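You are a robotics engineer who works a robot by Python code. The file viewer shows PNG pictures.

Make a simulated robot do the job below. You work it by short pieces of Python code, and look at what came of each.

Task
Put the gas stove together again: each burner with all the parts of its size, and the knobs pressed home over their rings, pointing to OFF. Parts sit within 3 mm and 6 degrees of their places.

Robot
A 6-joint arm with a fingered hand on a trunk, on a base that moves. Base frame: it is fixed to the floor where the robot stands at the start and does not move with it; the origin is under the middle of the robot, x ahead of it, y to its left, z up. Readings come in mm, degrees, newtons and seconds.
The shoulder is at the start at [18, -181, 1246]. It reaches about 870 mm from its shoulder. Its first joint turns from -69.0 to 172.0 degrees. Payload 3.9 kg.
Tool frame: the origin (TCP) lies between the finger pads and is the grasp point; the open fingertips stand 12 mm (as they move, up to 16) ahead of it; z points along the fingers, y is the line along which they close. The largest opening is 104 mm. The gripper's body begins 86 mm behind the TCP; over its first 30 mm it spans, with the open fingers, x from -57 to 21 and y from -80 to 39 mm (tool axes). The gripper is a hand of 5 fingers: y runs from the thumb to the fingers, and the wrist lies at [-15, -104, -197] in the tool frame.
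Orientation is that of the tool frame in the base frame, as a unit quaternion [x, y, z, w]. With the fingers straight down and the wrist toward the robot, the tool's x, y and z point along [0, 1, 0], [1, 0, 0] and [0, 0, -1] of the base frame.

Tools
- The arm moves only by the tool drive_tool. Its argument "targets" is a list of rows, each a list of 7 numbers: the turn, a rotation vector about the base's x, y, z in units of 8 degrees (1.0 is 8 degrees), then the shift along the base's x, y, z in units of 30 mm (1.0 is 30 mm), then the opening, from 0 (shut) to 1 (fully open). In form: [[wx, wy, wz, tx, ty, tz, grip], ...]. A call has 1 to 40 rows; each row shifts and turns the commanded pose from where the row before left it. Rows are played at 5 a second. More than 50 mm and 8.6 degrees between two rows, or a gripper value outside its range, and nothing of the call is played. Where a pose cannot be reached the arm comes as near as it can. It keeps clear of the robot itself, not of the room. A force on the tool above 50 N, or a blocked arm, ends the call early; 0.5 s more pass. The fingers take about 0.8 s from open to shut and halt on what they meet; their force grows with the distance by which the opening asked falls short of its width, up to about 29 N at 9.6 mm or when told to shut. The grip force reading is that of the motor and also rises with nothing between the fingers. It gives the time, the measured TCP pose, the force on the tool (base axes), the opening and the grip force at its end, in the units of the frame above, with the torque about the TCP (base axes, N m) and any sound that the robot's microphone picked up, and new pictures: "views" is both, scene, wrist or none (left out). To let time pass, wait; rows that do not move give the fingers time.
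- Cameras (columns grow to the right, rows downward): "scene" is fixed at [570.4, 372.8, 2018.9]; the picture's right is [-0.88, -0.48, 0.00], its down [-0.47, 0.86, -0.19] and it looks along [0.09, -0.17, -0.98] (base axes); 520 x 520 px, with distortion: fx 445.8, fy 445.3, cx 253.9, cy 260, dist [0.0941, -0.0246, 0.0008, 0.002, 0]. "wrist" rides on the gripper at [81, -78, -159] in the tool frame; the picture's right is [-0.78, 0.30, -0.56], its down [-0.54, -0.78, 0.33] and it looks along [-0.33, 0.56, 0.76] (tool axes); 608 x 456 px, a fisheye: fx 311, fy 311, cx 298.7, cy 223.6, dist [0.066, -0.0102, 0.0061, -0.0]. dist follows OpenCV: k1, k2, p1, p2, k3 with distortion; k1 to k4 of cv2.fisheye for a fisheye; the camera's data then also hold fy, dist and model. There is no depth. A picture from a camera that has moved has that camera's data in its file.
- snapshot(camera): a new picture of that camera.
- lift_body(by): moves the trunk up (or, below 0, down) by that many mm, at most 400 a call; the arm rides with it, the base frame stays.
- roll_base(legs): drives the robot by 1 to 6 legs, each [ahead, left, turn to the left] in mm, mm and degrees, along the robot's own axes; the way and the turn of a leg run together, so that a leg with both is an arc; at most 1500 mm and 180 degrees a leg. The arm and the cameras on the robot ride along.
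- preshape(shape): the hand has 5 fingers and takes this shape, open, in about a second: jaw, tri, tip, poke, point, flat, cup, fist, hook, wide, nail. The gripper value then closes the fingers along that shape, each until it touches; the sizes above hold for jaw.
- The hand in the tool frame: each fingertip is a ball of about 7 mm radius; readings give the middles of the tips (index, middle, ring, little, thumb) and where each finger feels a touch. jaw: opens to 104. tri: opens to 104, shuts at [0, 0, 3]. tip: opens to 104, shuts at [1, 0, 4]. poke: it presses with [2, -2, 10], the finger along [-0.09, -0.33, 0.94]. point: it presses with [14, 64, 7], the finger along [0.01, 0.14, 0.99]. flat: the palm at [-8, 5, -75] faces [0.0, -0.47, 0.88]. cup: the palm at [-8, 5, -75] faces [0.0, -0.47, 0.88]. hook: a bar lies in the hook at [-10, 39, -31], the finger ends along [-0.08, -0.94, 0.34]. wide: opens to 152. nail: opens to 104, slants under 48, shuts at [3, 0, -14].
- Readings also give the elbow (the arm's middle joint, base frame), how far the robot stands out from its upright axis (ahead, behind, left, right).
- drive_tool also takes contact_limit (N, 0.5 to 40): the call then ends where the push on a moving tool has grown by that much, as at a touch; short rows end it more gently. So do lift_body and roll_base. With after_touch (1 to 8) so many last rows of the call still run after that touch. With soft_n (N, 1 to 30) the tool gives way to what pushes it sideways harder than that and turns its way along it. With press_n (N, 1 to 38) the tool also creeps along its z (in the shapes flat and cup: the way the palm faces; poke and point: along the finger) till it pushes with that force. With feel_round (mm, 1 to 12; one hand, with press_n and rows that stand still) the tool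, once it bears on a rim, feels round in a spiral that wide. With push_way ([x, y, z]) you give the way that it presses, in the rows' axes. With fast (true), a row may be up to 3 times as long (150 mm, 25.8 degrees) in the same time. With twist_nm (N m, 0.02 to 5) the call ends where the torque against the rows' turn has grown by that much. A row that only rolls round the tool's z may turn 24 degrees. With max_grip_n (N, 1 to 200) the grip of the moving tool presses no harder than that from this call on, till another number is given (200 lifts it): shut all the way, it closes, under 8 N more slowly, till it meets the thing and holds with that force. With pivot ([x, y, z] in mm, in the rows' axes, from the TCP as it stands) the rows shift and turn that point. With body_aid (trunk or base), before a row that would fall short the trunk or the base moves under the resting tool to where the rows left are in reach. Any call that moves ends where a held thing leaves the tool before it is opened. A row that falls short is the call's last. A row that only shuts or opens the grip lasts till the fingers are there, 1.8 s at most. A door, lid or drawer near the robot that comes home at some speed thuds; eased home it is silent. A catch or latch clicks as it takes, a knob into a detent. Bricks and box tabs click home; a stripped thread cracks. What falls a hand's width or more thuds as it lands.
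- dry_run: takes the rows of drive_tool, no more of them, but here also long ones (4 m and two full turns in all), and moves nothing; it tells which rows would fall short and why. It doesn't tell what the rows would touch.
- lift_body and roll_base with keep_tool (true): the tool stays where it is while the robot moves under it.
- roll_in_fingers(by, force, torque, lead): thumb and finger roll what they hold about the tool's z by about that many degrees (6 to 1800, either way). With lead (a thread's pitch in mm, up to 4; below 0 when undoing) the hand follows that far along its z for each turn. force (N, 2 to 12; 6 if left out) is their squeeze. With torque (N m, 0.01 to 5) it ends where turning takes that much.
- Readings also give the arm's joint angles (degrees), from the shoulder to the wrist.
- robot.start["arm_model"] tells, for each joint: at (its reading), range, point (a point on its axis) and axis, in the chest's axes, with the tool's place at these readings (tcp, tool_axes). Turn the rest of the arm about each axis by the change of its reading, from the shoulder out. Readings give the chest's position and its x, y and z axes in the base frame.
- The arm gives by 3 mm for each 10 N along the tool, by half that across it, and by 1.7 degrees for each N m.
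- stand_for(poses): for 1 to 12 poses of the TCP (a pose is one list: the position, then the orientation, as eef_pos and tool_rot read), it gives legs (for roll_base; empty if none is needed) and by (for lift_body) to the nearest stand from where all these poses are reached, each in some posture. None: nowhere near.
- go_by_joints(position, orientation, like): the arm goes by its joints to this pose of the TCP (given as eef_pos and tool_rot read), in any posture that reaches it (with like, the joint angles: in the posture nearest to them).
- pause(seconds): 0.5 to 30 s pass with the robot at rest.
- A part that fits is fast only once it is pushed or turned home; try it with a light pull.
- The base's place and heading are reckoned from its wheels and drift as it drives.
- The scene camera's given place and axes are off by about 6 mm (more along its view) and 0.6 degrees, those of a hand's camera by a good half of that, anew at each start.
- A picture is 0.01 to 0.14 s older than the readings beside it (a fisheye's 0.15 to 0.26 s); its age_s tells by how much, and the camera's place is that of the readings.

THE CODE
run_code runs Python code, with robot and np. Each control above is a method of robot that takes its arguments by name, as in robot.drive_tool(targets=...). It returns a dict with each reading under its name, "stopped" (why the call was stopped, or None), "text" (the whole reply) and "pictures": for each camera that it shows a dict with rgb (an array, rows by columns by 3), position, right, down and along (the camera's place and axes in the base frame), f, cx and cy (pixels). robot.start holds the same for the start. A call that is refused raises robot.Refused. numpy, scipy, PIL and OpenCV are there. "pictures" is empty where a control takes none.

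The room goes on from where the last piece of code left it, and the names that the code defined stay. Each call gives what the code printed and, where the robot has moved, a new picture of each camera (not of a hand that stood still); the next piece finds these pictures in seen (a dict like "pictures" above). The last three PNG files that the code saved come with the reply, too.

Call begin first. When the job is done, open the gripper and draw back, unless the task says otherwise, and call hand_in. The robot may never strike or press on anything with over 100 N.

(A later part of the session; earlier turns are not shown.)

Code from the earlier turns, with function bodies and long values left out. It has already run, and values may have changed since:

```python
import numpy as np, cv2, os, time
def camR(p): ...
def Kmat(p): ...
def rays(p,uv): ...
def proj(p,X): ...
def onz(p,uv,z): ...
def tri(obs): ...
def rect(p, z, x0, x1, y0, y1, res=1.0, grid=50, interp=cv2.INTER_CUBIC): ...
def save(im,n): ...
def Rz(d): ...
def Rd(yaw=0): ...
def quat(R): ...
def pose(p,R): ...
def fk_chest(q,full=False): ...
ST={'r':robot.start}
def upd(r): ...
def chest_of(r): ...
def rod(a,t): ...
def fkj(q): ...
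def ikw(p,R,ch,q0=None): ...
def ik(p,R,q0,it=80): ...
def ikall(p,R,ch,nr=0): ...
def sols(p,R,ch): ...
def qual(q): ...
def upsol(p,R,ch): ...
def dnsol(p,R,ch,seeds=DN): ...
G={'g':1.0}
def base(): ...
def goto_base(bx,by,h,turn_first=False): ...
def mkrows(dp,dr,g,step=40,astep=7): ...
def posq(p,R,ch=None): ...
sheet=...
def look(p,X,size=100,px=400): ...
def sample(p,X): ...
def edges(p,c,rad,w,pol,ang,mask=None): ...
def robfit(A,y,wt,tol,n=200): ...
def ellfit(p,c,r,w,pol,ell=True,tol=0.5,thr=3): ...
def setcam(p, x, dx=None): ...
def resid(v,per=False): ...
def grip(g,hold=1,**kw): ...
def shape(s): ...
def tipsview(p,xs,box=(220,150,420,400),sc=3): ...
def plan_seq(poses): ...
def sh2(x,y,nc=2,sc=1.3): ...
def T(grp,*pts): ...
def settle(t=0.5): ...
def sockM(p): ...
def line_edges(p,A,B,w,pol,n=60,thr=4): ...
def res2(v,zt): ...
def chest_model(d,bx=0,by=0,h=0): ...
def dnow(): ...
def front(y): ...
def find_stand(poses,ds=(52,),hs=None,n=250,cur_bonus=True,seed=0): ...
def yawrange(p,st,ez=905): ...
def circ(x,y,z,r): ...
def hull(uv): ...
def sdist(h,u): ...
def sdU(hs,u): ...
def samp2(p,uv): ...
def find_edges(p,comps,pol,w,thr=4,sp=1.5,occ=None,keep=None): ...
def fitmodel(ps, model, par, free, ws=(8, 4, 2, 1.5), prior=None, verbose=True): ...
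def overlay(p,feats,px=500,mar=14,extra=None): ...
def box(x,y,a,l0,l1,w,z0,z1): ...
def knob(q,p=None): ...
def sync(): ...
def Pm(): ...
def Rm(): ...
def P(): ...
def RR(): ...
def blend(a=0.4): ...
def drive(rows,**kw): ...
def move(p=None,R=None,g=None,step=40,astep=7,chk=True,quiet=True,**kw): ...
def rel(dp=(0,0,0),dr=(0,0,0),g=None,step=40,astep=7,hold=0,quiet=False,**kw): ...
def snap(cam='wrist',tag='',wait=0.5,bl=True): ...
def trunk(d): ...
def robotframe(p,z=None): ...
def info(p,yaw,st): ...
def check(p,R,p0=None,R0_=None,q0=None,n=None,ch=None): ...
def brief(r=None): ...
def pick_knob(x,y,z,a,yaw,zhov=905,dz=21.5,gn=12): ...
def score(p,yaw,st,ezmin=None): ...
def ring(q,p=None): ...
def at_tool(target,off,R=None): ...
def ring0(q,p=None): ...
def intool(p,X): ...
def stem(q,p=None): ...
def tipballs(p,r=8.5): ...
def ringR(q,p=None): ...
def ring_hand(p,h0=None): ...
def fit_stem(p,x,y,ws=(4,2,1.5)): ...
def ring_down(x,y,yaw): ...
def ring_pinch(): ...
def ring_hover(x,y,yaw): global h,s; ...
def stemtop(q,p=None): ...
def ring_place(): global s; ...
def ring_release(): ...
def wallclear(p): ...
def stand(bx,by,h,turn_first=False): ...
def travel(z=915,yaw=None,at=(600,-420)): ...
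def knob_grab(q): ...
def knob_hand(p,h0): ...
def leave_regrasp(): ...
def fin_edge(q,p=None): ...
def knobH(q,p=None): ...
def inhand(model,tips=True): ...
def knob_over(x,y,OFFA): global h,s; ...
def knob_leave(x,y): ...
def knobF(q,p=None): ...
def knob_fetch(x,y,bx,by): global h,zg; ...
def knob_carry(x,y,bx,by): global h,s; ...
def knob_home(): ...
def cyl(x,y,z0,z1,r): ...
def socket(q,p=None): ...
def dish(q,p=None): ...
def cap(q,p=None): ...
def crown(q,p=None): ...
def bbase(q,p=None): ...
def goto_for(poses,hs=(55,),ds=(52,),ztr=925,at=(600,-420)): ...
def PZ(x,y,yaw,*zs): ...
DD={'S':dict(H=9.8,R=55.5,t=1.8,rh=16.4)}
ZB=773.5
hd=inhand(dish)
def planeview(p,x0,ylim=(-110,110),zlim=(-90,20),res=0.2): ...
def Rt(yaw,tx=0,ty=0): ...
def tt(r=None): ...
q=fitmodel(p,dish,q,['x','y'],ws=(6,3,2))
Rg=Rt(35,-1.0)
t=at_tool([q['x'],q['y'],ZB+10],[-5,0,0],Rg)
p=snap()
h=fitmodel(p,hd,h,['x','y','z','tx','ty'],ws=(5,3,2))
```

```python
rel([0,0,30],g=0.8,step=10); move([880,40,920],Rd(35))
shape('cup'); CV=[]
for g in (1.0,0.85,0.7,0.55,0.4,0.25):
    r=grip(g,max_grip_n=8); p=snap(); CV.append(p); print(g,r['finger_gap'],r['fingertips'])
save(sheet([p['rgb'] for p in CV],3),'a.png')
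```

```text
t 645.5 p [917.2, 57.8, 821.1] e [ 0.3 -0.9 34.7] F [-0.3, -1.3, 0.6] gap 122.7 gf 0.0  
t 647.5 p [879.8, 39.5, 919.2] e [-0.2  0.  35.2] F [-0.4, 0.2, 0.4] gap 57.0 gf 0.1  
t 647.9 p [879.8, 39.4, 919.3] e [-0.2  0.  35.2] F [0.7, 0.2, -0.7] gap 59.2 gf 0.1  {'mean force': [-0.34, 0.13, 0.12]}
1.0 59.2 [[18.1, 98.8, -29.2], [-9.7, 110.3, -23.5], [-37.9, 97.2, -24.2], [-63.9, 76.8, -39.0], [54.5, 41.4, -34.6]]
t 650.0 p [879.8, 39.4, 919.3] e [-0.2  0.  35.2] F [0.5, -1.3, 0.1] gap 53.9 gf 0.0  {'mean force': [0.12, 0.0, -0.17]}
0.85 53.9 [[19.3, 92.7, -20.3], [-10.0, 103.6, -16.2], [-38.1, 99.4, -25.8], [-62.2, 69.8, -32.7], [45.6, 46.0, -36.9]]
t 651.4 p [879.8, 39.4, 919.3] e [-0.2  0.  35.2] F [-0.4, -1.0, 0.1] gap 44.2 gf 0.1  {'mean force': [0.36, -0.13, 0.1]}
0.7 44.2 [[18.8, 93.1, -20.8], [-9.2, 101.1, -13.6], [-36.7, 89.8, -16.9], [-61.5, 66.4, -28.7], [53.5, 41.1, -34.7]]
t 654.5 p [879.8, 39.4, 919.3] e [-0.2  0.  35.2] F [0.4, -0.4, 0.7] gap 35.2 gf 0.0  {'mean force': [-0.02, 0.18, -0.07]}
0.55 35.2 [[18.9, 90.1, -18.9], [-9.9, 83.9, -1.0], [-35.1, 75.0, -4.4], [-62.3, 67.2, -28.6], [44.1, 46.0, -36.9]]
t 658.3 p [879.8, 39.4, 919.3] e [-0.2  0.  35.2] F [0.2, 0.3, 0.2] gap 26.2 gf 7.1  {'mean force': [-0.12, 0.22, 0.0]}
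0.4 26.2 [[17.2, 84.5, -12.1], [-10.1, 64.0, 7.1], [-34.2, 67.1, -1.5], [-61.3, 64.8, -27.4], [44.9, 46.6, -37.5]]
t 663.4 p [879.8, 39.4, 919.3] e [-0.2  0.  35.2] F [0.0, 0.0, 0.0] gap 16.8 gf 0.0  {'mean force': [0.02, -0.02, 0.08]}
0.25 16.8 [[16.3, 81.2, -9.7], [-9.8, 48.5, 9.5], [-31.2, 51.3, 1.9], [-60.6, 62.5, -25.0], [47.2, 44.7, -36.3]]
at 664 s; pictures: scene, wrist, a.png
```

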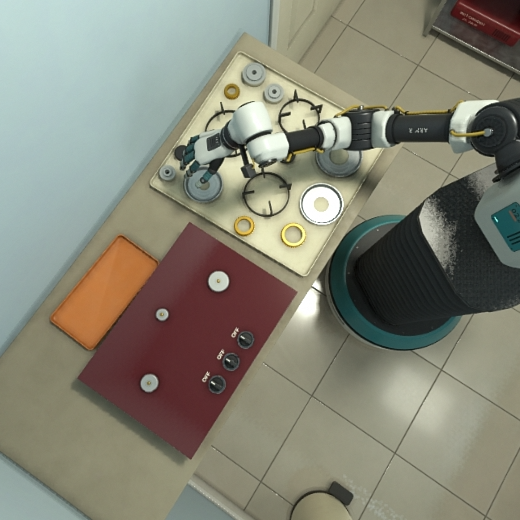

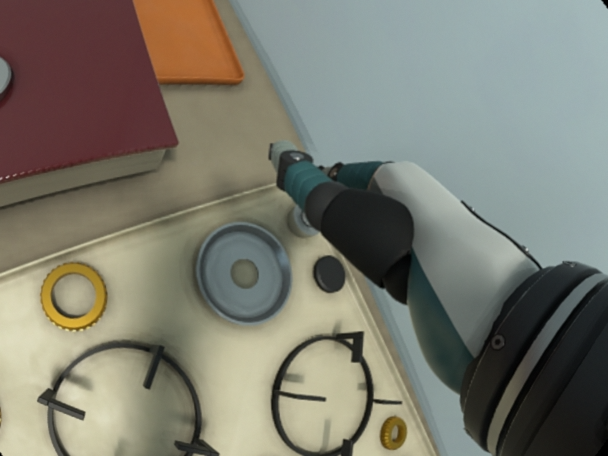

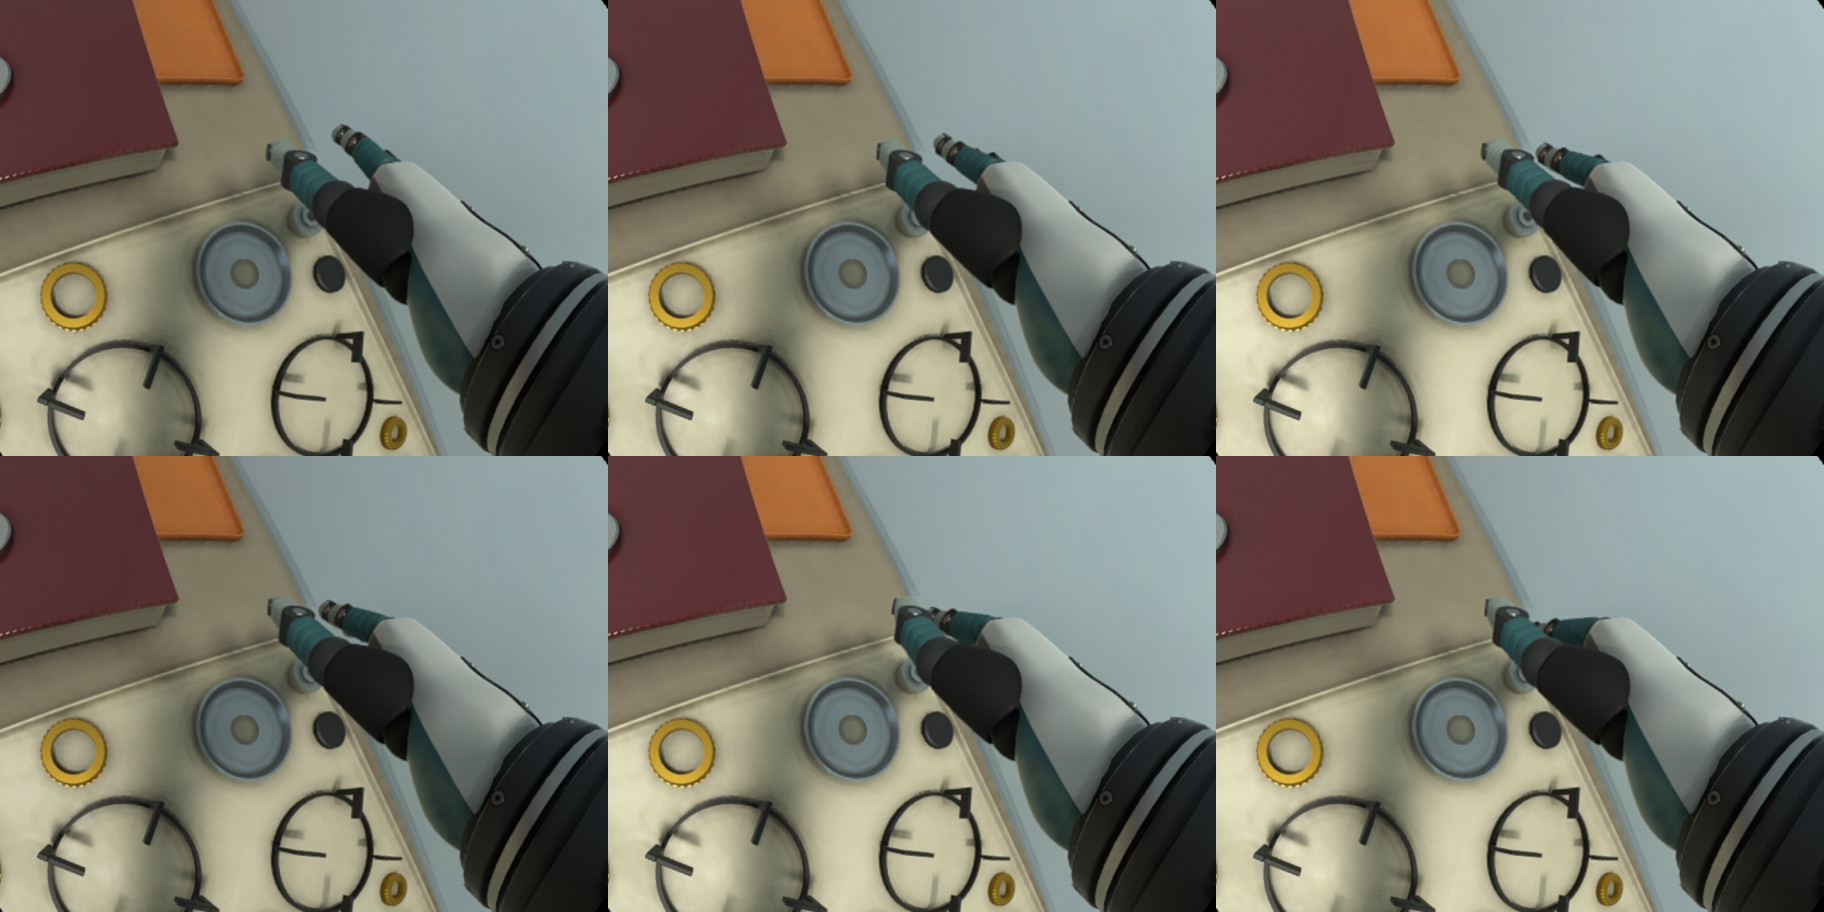

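```python
shape('wide'); grip(0.81,max_grip_n=200)
move([917,56,830],Rd(35)); p=snap(); q=fitmodel(p,dish,dict(DD['S'],x=919,y=55,z=ZB+1),['x','y'],ws=(8,4,2))
Rg=Rt(35,-1.2)
t=at_tool([q['x'],q['y'],ZB+10],[-4,0,0],Rg); move([t[0],t[1],786],Rg,step=10)
r=rel([0,0,-14],step=1,contact_limit=2); tt()
for g in (0.76,0.72):
    G['g']=g; drive([[0,0,0,0,0,0,g]]*5,press_n=2); tt()
G['g']=0.0; drive([[0,0,0,0,0,0,0.]]*4,press_n=2,max_grip_n=20); tt()
settle(1); tt()
r=rel([0,0,8],step=4,hold=1,quiet=True); tt(); brief()
settle(1); tt()
```

```text
t 664.8 p [879.7, 39.4, 919.3] e [-0.2  0.  35.2] F [0.1, -0.1, -0.4] gap 127.6 gf 0.0  
t 666.5 p [879.8, 39.4, 919.3] e [-0.2  0.  35.2] F [0.4, -0.9, -1.1] gap 123.8 gf 0.0  {'mean force': [-0.1, 0.17, 0.03]}
{'x': 921.05, 'y': 53.57, 'frac': 0.81, 'rms': 0.24}
t 672.4 p [920.1, 56.3, 778.0] e [ 0.  -1.  34.7] F [-1.1, -0.2, 1.4] gap 123.0 gf 0.1 STOP:stopped in row 12: the force on the tool changed by as much as was asked {'touch': [None, None, None, None, [-0.4, -69.0, 3.6]]}
  z 778.0 Fz 1.4 gap 123.0 gf 0.1 I(68.6,-3.0|-) M(69.2,-1.7|-) R(69.0,-4.6|-) L(66.2,-26.0|-) T(-69.5,-4.0|-69.0,3.6) stopped in row 12: the force on the tool changed by as much as was asked; the commanded pose now lies on the row's line, as far along as the tool got
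  z 781.7 Fz 3.68 gap 111.5 gf 1.3 I(61.1,0.9|54.5,-2.6) M(62.6,1.7|66.4,9.2) R(58.0,-0.2|-) L(56.3,-18.2|-) T(-62.9,-0.1|-58.3,0.9) 
  z 782.0 Fz 2.34 gap 110.3 gf 3.0 I(61.1,1.9|54.0,-1.3) M(61.5,2.3|60.0,6.2) R(56.7,-0.3|51.8,0.3) L(55.1,-18.2|-) T(-63.0,0.9|-57.2,-0.6) 
  z 784.2 Fz 4.03 gap 99.8 gf 20.0 I(60.1,1.6|54.9,-0.2) M(60.8,2.2|55.9,2.2) R(57.1,1.6|53.3,-0.1) L(55.1,-18.2|-) T(-60.0,1.0|-53.7,-2.0) 
  z 784.5 Fz 2.78 gap 99.9 gf 19.9 I(60.1,1.6|54.5,-0.1) M(60.8,2.2|55.2,2.2) R(56.6,0.1|53.4,-0.6) L(55.1,-18.2|-) T(-58.6,1.0|-54.2,-2.1) 
  z 790.4 Fz -0.5 gap 99.9 gf 19.7 I(60.1,1.6|55.3,-0.8) M(60.8,2.2|55.7,2.9) R(56.2,0.0|53.1,-0.5) L(55.1,-18.2|-) T(-58.6,1.0|-55.0,1.2) 
t 678.8 p [919.6, 56.9, 790.4] e [ 0.  -1.3 34.7] F [-0.2, -0.2, -0.5] gap 99.9 gf 19.7  {'touch': [[6.9, 55.3, -0.8], [-9.7, 55.7, 2.9], [-25.5, 53.1, -0.5], None, [-1.5, -55.0, 1.2]]}
  z 790.9 Fz 0.24 gap 27.1 gf 18.0 I(11.6,0.6|-) M(18.6,2.2|-) R(51.2,0.6|-) L(24.3,-12.0|-) T(1.5,-4.5|-)
at 680 s; pictures: scene, wrist
```

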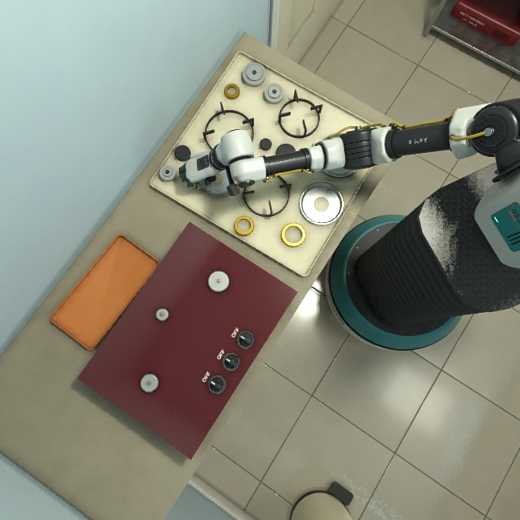

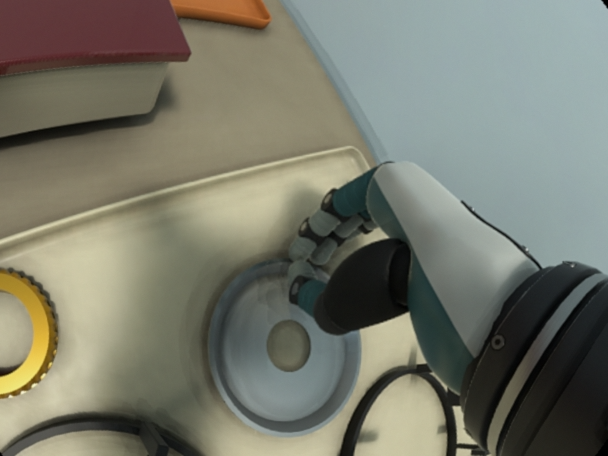

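```python
rel([0,0,60],g=0.2,step=10,max_grip_n=8); move([880,40,900],Rd(35)); shape('point'); print(ST['r']['fingertips'])
p=snap(); q=fitmodel(p,dish,dict(DD['S'],x=885,y=27,z=ZB+1),['x','y'],ws=(16,8,4,2))
save(rect(p,ZB+8,640,1100,-260,200,0.5,20),'a.png')
Rg=Rt(35,25); tip=np.array(ST['r']['fingertips'][0])
print(Rg@np.array([0.01,0.14,0.99]), [ (Rg@np.array(t)).round(0) for t in ST['r']['fingertips']], Rg@np.array([-15,-104,-197]))
t=at_tool([q['x']+30,q['y'],ZB+2+7+15],tip,Rg); print(t,check(t,Rg))
```

```text
t 683.3 p [918.6, 56.5, 851.1] e [-0.  -1.2 34.8] F [0.5, -0.5, 0.4] gap 31.3 gf 0.2  
t 685.7 p [881.2, 41.5, 899.1] e [ 0.1 -0.2 35.2] F [-0.4, -1.2, 0.2] gap 0.3 gf 0.1  
[[14.2, 64.8, -1.3], [-10.4, -7.9, -55.3], [-24.5, -9.6, -59.6], [-37.5, -11.5, -62.4], [18.1, 32.8, -26.6]]
{'x': 889.33, 'y': 14.87, 'frac': 0.99, 'rms': 0.25}
[-0.24 -0.16 -0.96] [array([ 39.,  44., -27.]), array([20.,  2., 55.]), array([ 28., -11.,  60.]), array([ 37., -20.,  65.]), array([22., 37., 11.])] [ -0.41 -18.6  222.49]
[880.58 -29.11 824.4 ] (np.True_, (21, 76, 93), array([ 39.26,  35.72,   0.  ,  66.85,  28.44, -93.78,   5.67]))
at 686 s; pictures: scene, wrist, a.png
```

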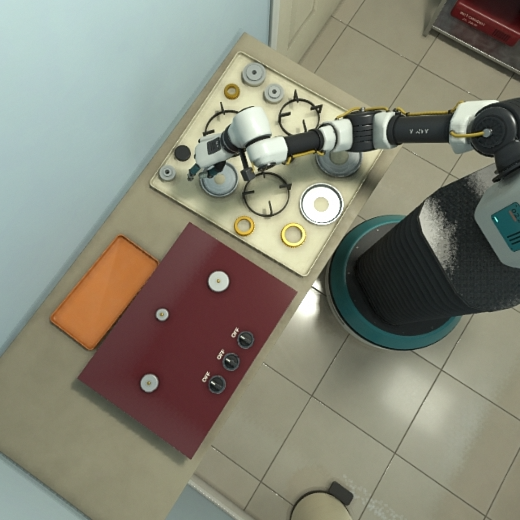

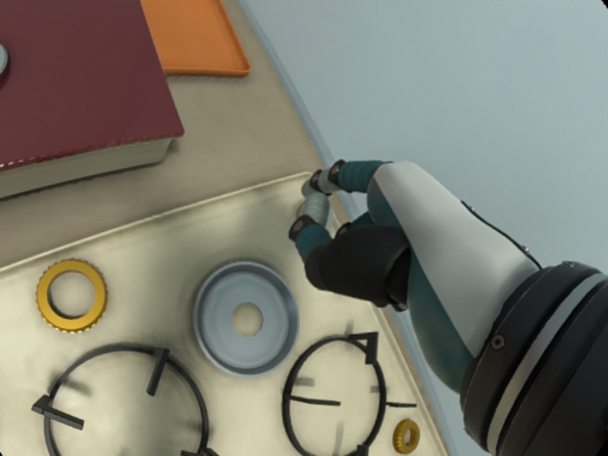

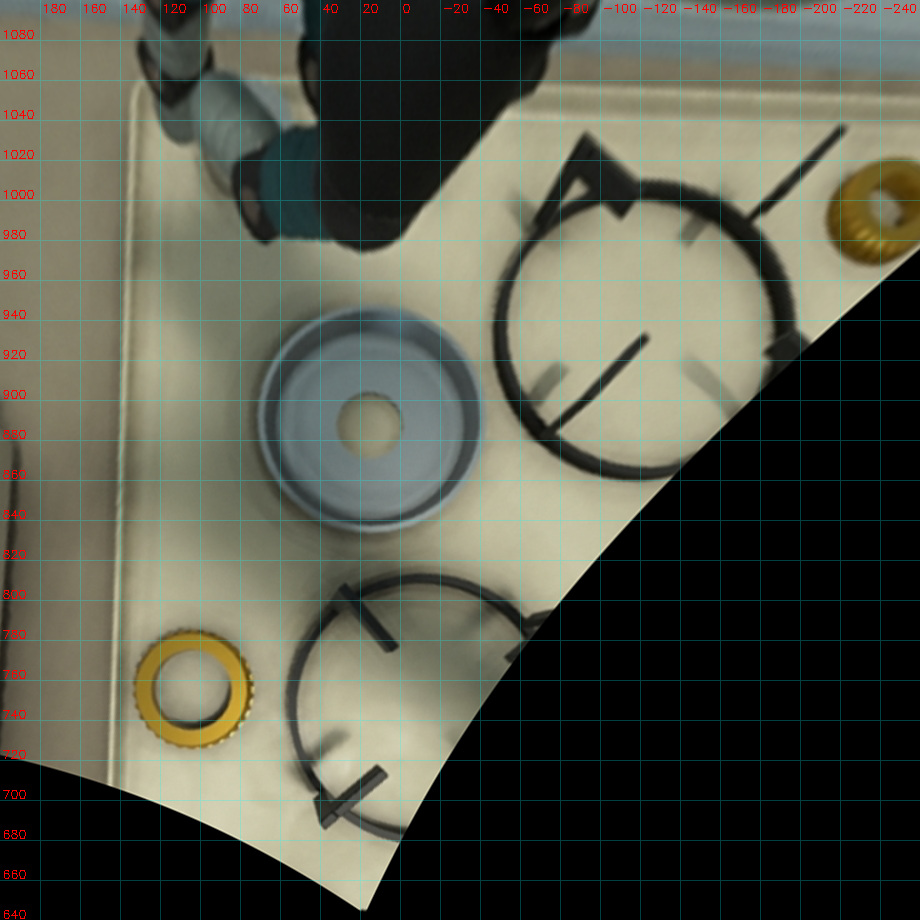

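```python
Rg=Rt(35,-10); tip=np.array([14.2,64.8,-1.0])
t=at_tool([q['x']+33*0.82,q['y']+33*0.57,ZB+2+7+40],tip,Rg); move(t,Rg); move(t-[0,0,30],step=8,contact_limit=3)
r=rel([0,0,-16],step=1,contact_limit=2); 
dv=np.array([0.6,0.8,0])
for N in (3,6):
    drive([[0,0,0,0,0,0,G['g']]]*5,press_n=N,push_way=[0,0,-1]); brief()
    for k in range(4):
        d=dv*1.5/30
        r=drive([[0,0,0,float(d[0]),float(d[1]),0,G['g']]]*3+[[0,0,0,0,0,0,G['g']]]*2,press_n=N,push_way=[0,0,-1]); F=np.array(r['mean force'])
        p=snap(wait=0,bl=False); qq=fitmodel(p,dish,q,['x','y'],ws=(8,4,2),verbose=False); q=qq
        print(r['eef_pos'],'Flat %.2f Fz %.2f'%(F@dv,F[2]),'dish %.1f %.1f'%(q['x'],q['y']),r.get('touch'))
rel([0,0,50],step=8)
```

```text
t 692.1 p [872.0, -16.3, 771.3] e [ -0.1 -10.4  35.4] F [0.7, -0.1, 1.5] gap 0.3 gf 0.1 STOP:stopped in row 12: the force on the tool changed by as much as was asked {'touch': [[14.0, 61.5, 4.7], None, None, None, None]}
t 693.4 p [872.0, -15.8, 770.9] e [  0.  -10.6  35.3] F [0.0, -0.1, 2.6] gap 0.3 gf 0.0  {'mean force': [0.27, 0.14, 2.21], 'touch': [[13.8, 61.2, 4.9], None, None, None, None]}
[875.9, -11.8, 770.4] Flat -0.79 Fz 2.58 dish 892.6 15.6 [[13.1, 58.8, 5.1], None, None, None, None]
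[877.7, -7.8, 770.4] Flat -0.57 Fz 2.61 dish 893.5 19.0 [[13.2, 63.1, 5.3], None, None, None, None]
[880.8, -6.7, 770.4] Flat -0.95 Fz 3.24 dish 893.9 19.2 [[13.7, 62.5, 5.3], None, None, None, None]
[884.0, -1.2, 770.5] Flat -0.99 Fz 3.11 dish 894.3 19.8 [[14.0, 60.9, 4.6], None, None, None, None]
t 700.1 p [884.4, -0.5, 769.4] e [  0.1 -10.9  35.1] F [0.5, -0.5, 4.7] gap 96.1 gf 0.0  {'mean force': [-0.47, -0.88, 4.33], 'touch': [[13.4, 65.8, 4.1], None, None, None, None]}
[886.8, 2.6, 770.2] Flat -1.96 Fz 6.51 dish 899.3 23.9 [[13.4, 63.8, 4.3], None, None, None, None]
[890.1, 6.0, 769.2] Flat -1.00 Fz 5.34 dish 900.9 29.0 [[13.5, 63.5, 4.5], None, None, None, None]
[891.6, 8.3, 769.7] Flat -1.72 Fz 6.18 dish 903.6 32.2 [[14.8, 62.3, 4.6], None, None, None, None]
[894.9, 13.6, 768.8] Flat -1.88 Fz 5.52 dish 905.8 34.1 [[13.9, 65.0, 4.9], None, None, None, None]
t 707.1 p [894.4, 14.4, 816.4] e [ -0.1 -10.4  35.2] F [-0.4, 0.6, 0.3] gap 96.0 gf 0.0
at 707 s; pictures: scene, wrist
```

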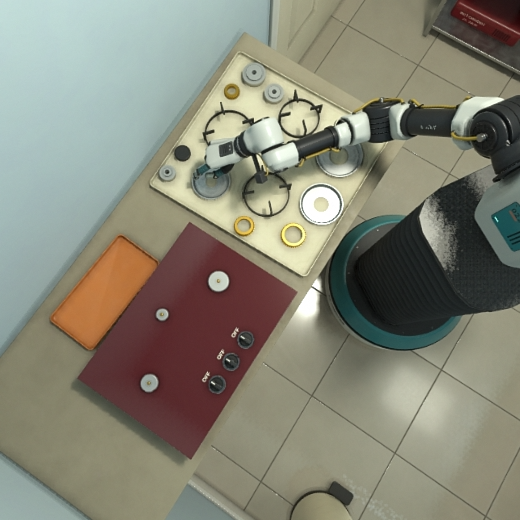

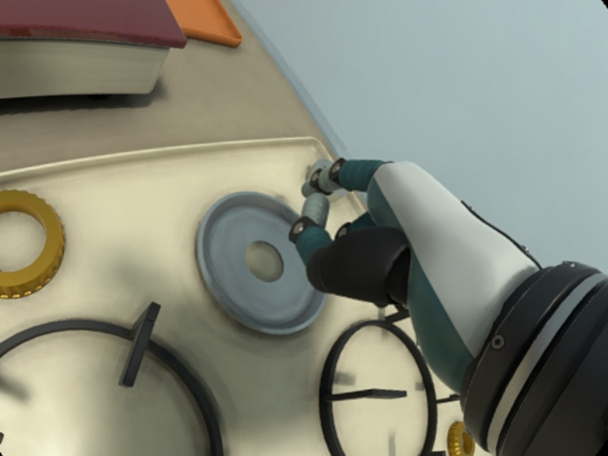

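```python
move([880,40,920],Rd(35)); shape('tri'); grip(0.4,max_grip_n=200)
ps=PZ(570,-66,-2,783,900)+PZ(640,-66,-2,783)
print(find_stand(ps,hs=[10,15,20,50,55,60]), find_stand(PZ(570,-222,-2,783,900)+PZ(640,-222,-2,783),hs=[10,15,20,50,55,60]))
for st in ([-60,150,15,52],[-40,190,10,52],[-70,-280,50,52]):
    print(st,[info(p_,y,st) for p_,y in ps+[([530,-66,783],Rt(-2,-20)),([570,-66,783],Rt(-2,-8))]])
```

```text
t 709.1 p [880.1, 40.6, 917.4] e [-0.   1.3 35.1] F [-0.7, 0.4, 0.0] gap 97.4 gf 0.1  
t 710.9 p [880.2, 40.6, 917.4] e [-0.   1.3 35.1] F [-0.3, 0.9, 0.4] gap 39.6 gf 0.0  {'mean force': [-0.17, 0.0, -0.32]}
(array([-66., 199.,  15.,  52.]), 99) (array([-66.,  43.,  15.,  52.]), 99)
[-60, 150, 15, 52] [((41, 134), [163, -86, 904]), ((24, 110), [202, -98, 931]), ((39, 112), [227, -57, 940]), ((40, 120), [61, -112, 879]), ((41, 133), [136, -93, 893])]
[-40, 190, 10, 52] [((40, 134), [163, -60, 904]), ((24, 111), [201, -74, 930]), ((38, 113), [229, -34, 939]), ((39, 122), [58, -86, 880]), ((41, 132), [135, -66, 893])]
[-70, -280, 50, 52] [((29, 128), [227, -261, 913]), ((19, 137), [254, -237, 939]), ((34, 97), [277, -245, 952]), ((19, 114), [143, -280, 879]), ((26, 126), [205, -267, 901])]
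at 711 s; pictures: scene, wrist
```

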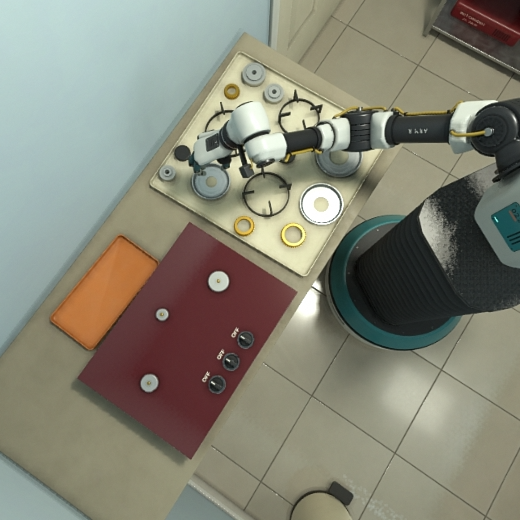

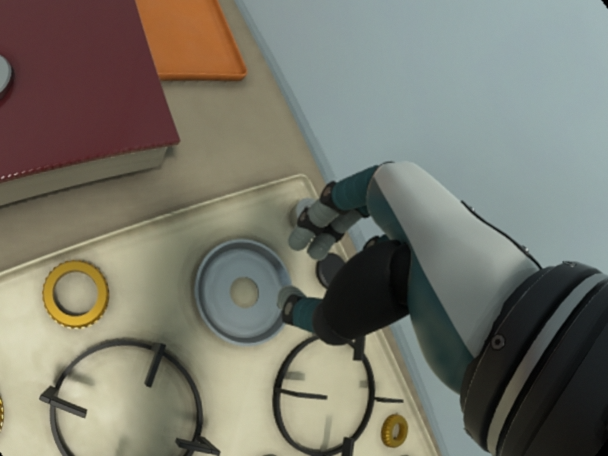

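```python
settle(); sync(); travel(925)
stand(-50,120,15)
FV=[]
for pp,y in [([600,-150,880],-2),([640,-80,860],20),([560,-60,850],-2),([600,-260,860],10)]:
    move(pp,y); FV.append(snap())
def dish0(q,p=None):
    f=dish(q); f[0]['pol']=None; f[1]['pol']=None; return f
DD['M']=dict(H=10.5,R=62.3,t=2.1,rh=22.6); DD['L']=dict(H=10.5,R=68.3,t=2.1,rh=28.6)
qM=fitmodel(FV[0],dish,dict(DD['M'],x=590,y=-62,z=ZB+1),['x','y'],ws=(12,6,3)); qM=fitmodel(FV[:3],dish,qM,['x','y','R','rh','z'],ws=(3,2))
qL=fitmodel(FV[3],dish,dict(DD['L'],x=612,y=-217,z=ZB+1),['x','y'],ws=(12,6,3)); qL=fitmodel([FV[0],FV[3]],dish,qL,['x','y','R','rh'],ws=(3,2))
save(sheet([overlay(FV[0],dish(qM),600),overlay(FV[2],dish(qM),600),overlay(FV[3],dish(qL),600)],3),'a.png')
save(rect(FV[1],785,440,720,-240,140,0.3,20),'b.png')
```

```text
base [-48.1 118.6  15.1] t 717.0 p [637.8, -131.7, 925.0] e [-0.  -0.5 10. ] F [-0.2, -0.3, 0.2] gap 41.3 gf 0.1  
{'x': 589.64, 'y': -64.47, 'frac': 1.0, 'rms': 0.21}
{'x': 590.91, 'y': -64.18, 'R': 62.6, 'rh': 22.66, 'z': 772.8, 'frac': 0.75, 'rms': 0.44}
{'x': 614.18, 'y': -221.59, 'frac': 0.93, 'rms': 0.29}
{'x': 614.25, 'y': -221.43, 'R': 68.19, 'rh': 28.62, 'frac': 0.75, 'rms': 0.34}
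at 725 s; pictures: scene, wrist, a.png, b.png
```

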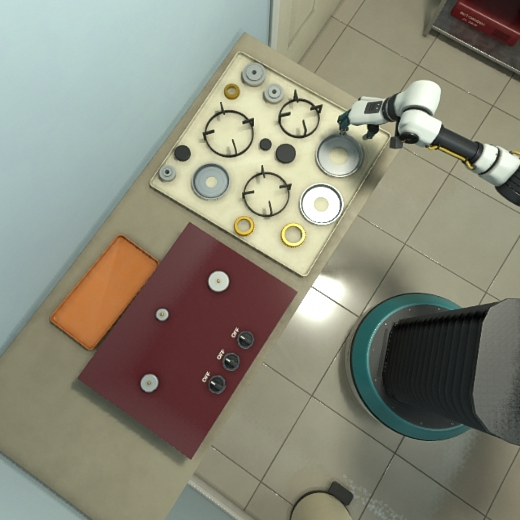

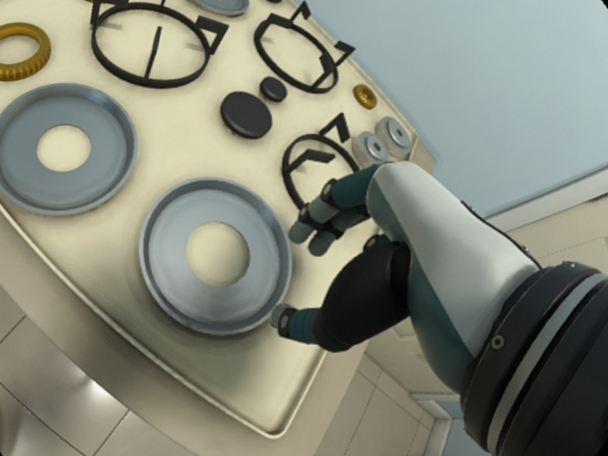

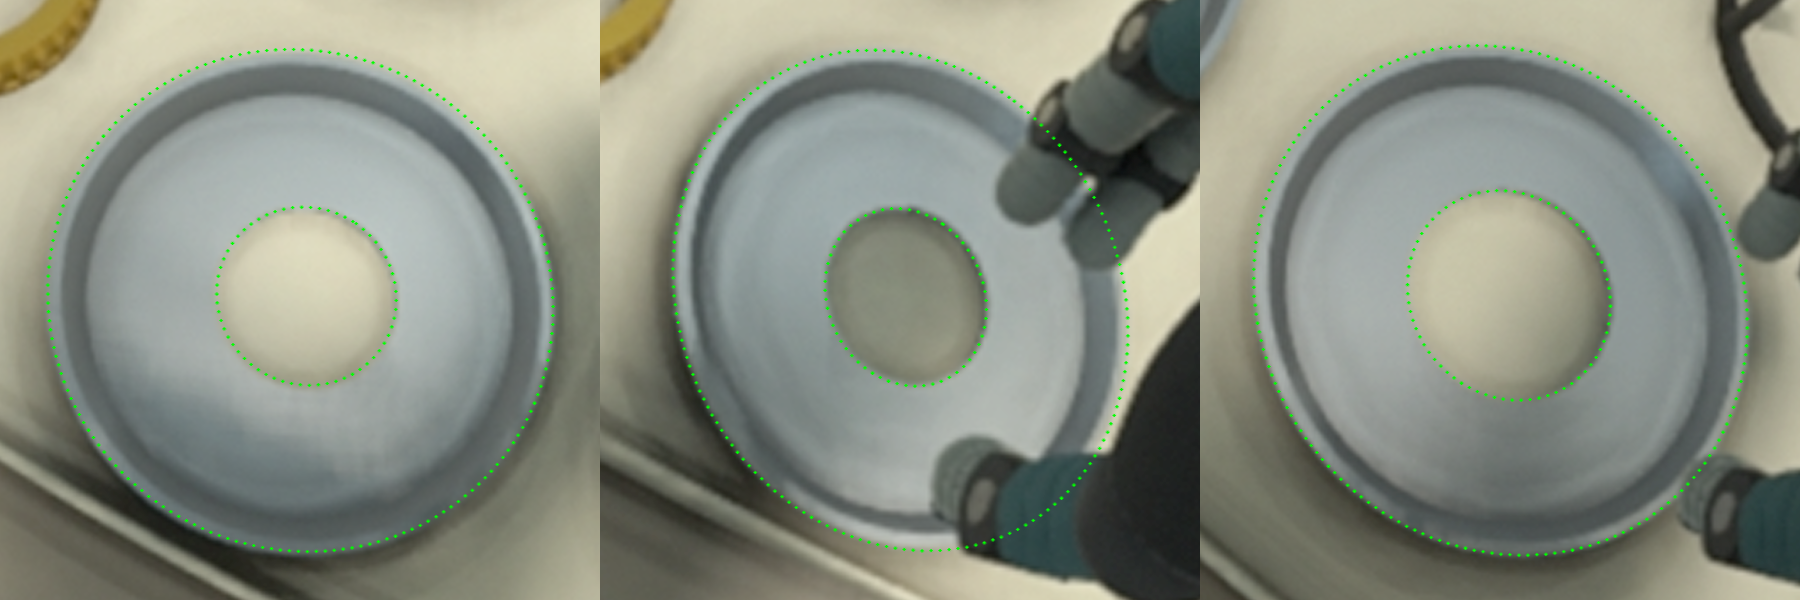

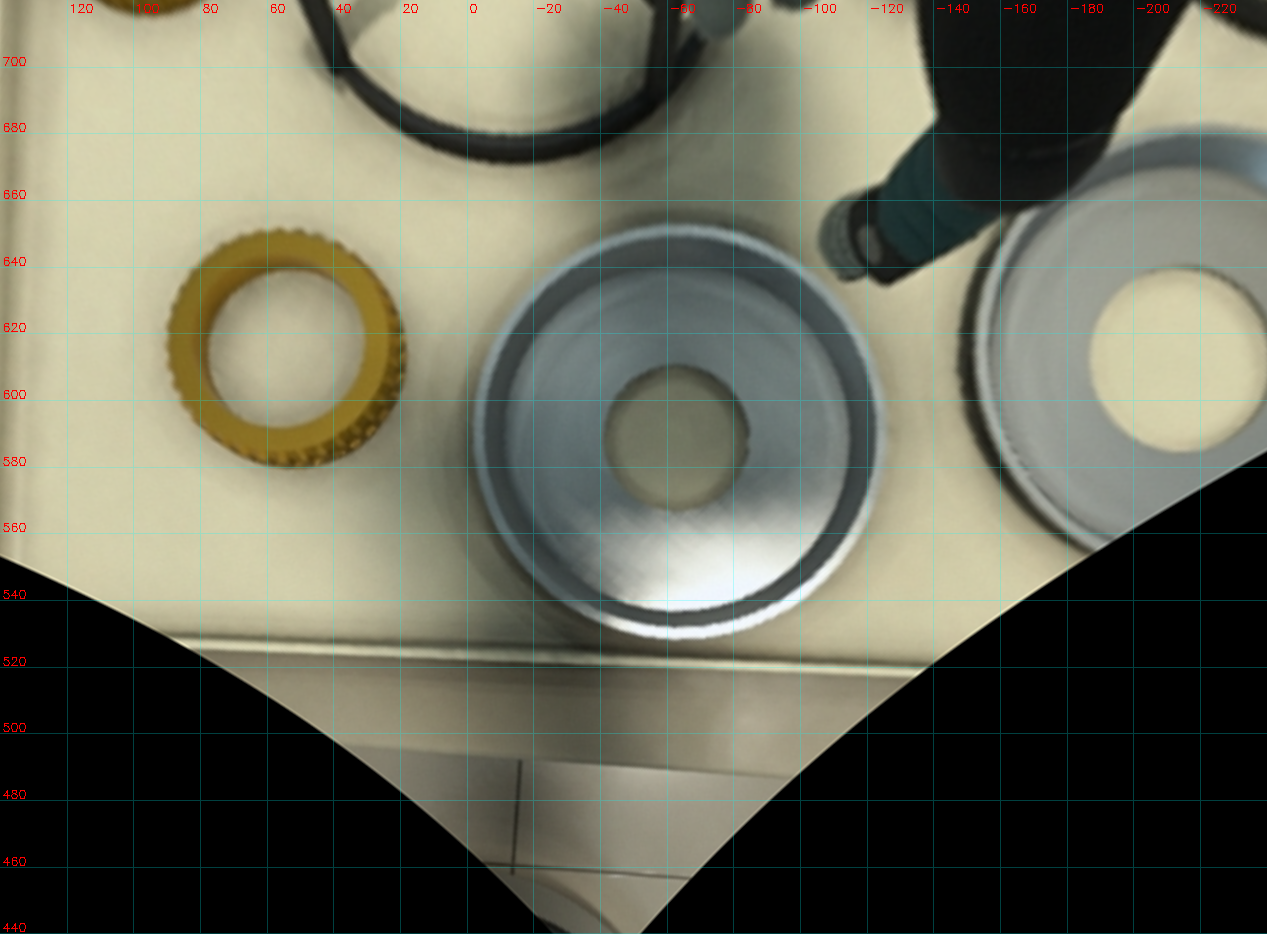

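```python
DD['M']=dict(H=10.5,R=62.4,t=2.1,rh=22.6)
grip(0.22); pg=snap(); print(pg['tips'])
save(sheet([planeview(pg,0,(-80,80),(-90,20),0.25),planeview(pg,9,(-80,80),(-90,20),0.25),planeview(pg,16,(-80,80),(-90,20),0.25),planeview(FV[3],9,(-80,80),(-90,20),0.25)],2),'a.png')
```

```text
t 726.4 p [599.8, -259.3, 860.2] e [ 0.1 -0.1 10.1] F [-0.1, -0.8, -1.1] gap 20.7 gf 0.0  {'mean force': [-0.1, -0.25, 0.05]}
[[  9.   19.8   4.8]
 [ -8.9  19.3   4.3]
 [-24.8  -7.2 -55. ]
 [-37.5  -8.  -62. ]
 [ -0.4 -19.8   2.8]]
at 727 s; pictures: scene, wrist, a.png
```

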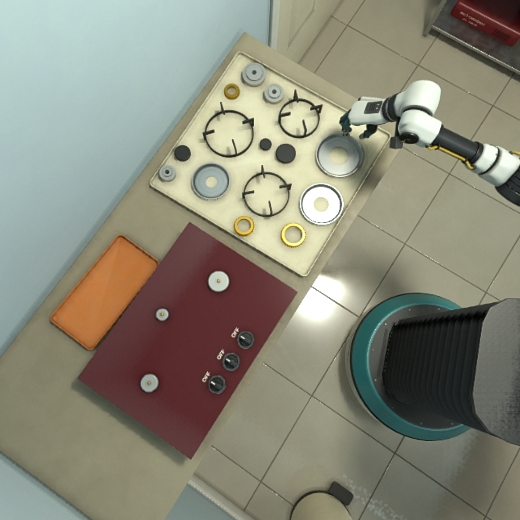

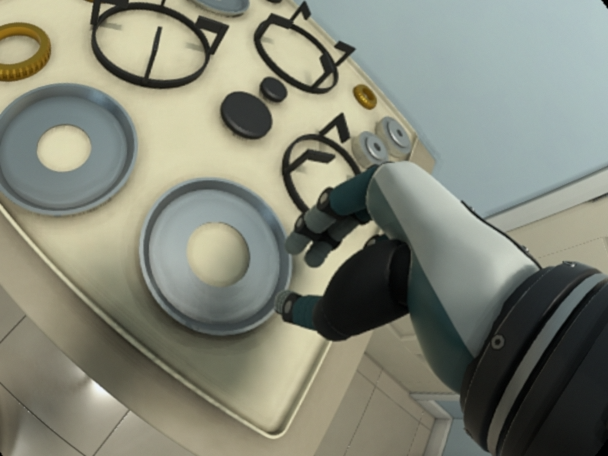

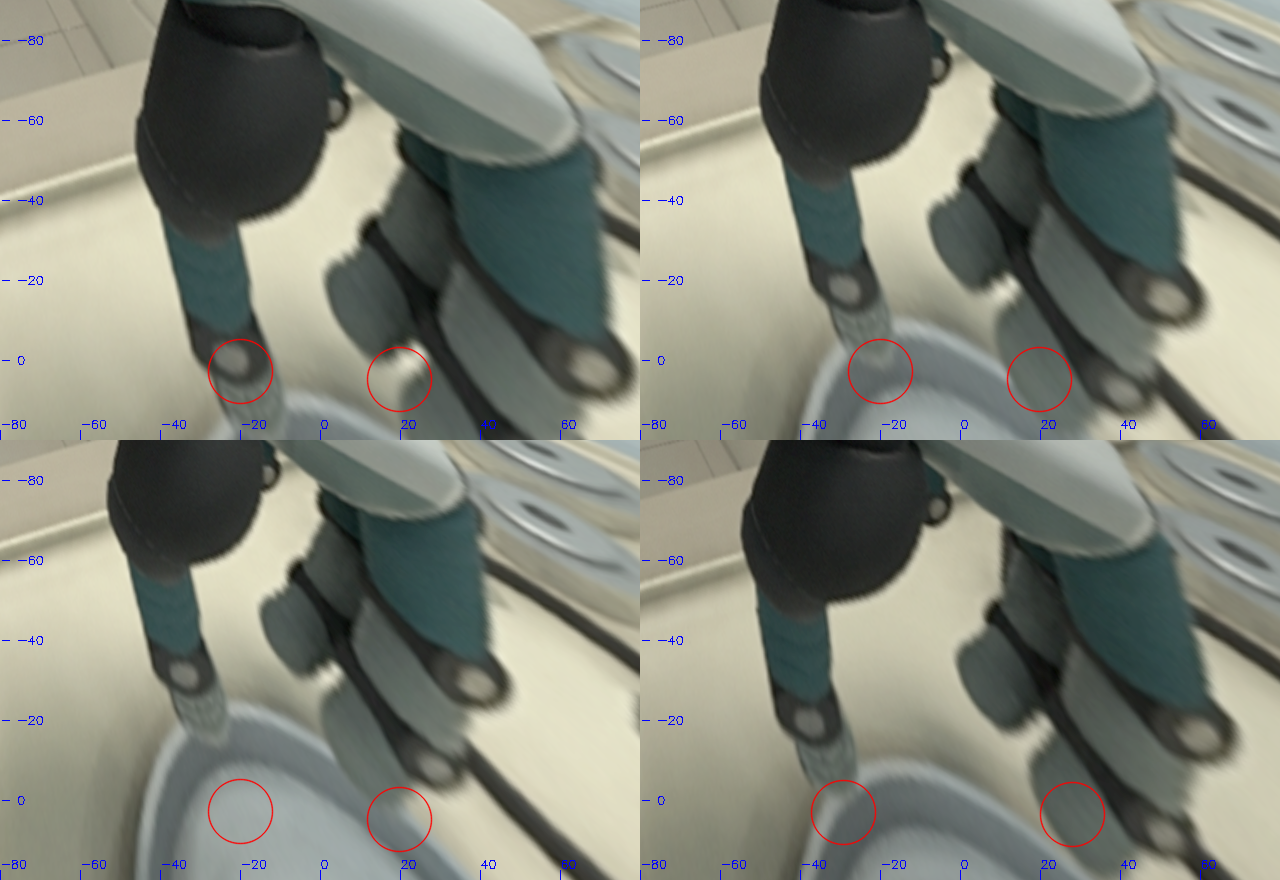

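```python
import inspect
print(brief())
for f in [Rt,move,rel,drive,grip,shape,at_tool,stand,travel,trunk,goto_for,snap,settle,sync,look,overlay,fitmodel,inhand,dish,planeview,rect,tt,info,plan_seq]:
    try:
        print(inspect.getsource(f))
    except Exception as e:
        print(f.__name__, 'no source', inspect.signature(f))
s=robot.snapshot(camera='scene')
from PIL import Image
Image.fromarray(s['pictures']['scene']['rgb']).resize((1040,1040),Image.LANCZOS).save('a.png')
p=snap()
Image.fromarray(p['rgb']).resize((1216,912),Image.LANCZOS).save('b.png')
```

```text
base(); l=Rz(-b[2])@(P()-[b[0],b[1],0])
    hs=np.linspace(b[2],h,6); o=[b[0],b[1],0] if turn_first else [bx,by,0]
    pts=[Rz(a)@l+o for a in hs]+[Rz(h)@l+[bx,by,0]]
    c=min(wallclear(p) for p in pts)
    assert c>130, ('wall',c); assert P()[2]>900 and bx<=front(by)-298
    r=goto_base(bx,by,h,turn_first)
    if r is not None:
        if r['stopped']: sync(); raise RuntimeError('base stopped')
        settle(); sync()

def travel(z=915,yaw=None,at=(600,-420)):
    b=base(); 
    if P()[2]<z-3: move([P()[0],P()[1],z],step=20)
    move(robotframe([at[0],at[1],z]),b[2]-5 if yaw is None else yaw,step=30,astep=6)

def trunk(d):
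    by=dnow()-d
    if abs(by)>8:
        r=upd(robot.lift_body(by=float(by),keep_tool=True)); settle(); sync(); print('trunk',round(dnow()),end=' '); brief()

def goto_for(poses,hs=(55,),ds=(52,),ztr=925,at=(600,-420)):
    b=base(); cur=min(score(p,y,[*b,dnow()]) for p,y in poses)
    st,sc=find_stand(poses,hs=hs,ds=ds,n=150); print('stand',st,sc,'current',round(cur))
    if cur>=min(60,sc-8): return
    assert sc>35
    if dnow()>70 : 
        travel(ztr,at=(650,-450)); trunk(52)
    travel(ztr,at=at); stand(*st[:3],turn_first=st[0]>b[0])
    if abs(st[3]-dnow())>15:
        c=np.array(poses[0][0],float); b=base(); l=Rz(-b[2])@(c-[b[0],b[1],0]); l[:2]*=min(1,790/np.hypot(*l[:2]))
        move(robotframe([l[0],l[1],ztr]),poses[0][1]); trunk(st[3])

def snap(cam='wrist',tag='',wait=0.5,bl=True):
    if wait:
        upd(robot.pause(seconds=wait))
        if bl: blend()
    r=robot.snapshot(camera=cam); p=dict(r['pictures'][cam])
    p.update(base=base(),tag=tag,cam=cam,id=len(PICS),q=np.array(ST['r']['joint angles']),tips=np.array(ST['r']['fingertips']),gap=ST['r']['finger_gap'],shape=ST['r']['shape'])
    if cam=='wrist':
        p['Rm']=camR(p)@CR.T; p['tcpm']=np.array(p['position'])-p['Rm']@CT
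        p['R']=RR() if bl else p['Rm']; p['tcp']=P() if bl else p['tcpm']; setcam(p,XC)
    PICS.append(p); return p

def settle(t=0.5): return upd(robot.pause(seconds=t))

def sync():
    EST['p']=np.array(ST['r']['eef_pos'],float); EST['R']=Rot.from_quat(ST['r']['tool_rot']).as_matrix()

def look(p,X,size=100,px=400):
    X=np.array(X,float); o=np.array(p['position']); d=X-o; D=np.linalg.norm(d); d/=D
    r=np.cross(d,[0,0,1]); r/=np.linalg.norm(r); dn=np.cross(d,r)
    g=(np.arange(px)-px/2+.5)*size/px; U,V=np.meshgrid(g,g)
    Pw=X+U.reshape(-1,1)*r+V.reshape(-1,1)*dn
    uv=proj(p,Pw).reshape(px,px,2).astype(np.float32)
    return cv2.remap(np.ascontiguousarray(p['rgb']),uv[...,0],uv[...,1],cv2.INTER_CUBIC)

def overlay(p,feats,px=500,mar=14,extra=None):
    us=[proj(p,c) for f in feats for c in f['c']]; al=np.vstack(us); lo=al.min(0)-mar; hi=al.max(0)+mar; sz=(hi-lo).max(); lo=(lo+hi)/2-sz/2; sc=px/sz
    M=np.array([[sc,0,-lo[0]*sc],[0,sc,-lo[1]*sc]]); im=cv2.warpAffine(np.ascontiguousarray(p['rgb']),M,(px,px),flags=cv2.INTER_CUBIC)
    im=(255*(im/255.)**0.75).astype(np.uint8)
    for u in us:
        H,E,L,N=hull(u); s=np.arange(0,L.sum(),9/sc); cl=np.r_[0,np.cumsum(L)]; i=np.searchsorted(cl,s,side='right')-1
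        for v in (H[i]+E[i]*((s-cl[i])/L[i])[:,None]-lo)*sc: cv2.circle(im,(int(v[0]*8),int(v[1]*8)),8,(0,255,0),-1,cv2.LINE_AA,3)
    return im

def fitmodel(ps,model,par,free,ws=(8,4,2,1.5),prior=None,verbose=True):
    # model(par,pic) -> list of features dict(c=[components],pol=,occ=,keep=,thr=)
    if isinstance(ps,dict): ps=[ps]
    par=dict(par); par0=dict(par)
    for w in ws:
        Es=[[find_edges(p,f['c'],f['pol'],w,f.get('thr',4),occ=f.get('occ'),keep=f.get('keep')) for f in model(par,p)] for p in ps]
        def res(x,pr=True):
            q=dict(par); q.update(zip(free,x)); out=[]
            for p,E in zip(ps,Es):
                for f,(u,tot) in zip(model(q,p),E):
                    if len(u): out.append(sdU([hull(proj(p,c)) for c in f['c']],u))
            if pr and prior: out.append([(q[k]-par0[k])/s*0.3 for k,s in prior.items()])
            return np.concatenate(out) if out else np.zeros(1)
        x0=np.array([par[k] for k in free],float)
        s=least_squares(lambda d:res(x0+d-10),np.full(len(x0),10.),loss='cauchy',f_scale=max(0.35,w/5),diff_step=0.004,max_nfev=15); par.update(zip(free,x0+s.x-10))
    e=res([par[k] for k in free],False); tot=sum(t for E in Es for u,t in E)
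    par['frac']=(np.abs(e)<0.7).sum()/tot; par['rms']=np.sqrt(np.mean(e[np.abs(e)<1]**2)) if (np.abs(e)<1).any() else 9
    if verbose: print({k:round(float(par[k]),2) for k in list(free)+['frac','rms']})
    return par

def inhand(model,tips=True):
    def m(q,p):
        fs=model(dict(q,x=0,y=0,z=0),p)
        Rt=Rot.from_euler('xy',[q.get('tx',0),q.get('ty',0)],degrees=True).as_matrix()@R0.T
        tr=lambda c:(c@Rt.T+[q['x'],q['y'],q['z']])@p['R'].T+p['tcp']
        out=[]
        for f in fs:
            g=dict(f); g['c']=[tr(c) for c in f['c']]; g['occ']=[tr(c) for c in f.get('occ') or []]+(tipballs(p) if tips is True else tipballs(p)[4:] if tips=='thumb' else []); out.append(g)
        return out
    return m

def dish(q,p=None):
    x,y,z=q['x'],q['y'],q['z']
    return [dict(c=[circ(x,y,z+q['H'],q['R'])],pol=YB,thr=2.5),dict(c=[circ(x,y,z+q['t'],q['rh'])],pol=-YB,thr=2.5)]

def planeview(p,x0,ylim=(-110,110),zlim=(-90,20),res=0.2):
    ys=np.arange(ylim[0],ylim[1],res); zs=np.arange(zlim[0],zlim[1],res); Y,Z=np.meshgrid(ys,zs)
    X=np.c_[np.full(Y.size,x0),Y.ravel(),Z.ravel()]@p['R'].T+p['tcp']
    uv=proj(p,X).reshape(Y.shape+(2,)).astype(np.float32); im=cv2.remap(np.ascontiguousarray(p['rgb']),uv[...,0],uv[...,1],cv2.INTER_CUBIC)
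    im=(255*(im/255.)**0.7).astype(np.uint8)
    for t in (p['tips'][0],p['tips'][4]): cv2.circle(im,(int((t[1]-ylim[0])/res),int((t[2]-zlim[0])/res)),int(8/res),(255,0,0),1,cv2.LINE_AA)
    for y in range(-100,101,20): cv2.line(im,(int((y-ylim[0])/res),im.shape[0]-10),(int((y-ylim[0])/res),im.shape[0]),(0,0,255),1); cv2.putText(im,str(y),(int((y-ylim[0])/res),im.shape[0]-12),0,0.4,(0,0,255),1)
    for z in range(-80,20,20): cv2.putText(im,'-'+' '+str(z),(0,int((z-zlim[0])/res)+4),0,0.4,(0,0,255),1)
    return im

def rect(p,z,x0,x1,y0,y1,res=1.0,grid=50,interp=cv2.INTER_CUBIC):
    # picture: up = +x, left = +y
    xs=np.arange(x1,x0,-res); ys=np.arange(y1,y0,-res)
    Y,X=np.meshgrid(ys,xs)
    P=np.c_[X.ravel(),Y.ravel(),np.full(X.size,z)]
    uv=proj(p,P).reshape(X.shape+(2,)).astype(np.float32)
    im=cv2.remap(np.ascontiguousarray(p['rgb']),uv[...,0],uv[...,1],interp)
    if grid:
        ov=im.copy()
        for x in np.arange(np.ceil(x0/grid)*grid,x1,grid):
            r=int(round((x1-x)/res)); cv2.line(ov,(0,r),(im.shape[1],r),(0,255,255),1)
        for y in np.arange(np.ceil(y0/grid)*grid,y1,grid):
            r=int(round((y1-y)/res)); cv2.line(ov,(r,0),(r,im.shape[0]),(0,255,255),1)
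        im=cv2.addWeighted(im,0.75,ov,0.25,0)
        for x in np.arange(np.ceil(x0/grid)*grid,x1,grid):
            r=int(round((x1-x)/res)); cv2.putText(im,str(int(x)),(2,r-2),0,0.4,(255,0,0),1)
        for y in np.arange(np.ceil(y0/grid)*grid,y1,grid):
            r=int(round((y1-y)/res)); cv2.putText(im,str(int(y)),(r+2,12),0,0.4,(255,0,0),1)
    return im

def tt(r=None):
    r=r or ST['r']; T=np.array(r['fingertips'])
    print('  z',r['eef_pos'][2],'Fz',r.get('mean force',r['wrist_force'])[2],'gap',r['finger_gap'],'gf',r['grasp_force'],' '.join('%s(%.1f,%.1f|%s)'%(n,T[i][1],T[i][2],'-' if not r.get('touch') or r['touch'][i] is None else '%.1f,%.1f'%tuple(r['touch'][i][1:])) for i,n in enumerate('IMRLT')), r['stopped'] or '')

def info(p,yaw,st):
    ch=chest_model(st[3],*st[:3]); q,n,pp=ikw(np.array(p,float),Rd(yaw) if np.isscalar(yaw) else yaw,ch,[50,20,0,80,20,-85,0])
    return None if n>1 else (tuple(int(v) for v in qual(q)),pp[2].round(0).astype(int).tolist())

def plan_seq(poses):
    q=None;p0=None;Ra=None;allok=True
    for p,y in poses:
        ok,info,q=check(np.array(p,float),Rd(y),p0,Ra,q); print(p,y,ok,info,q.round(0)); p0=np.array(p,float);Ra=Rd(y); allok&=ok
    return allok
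at 727 s; pictures: scene, wrist, a.png, b.png
```

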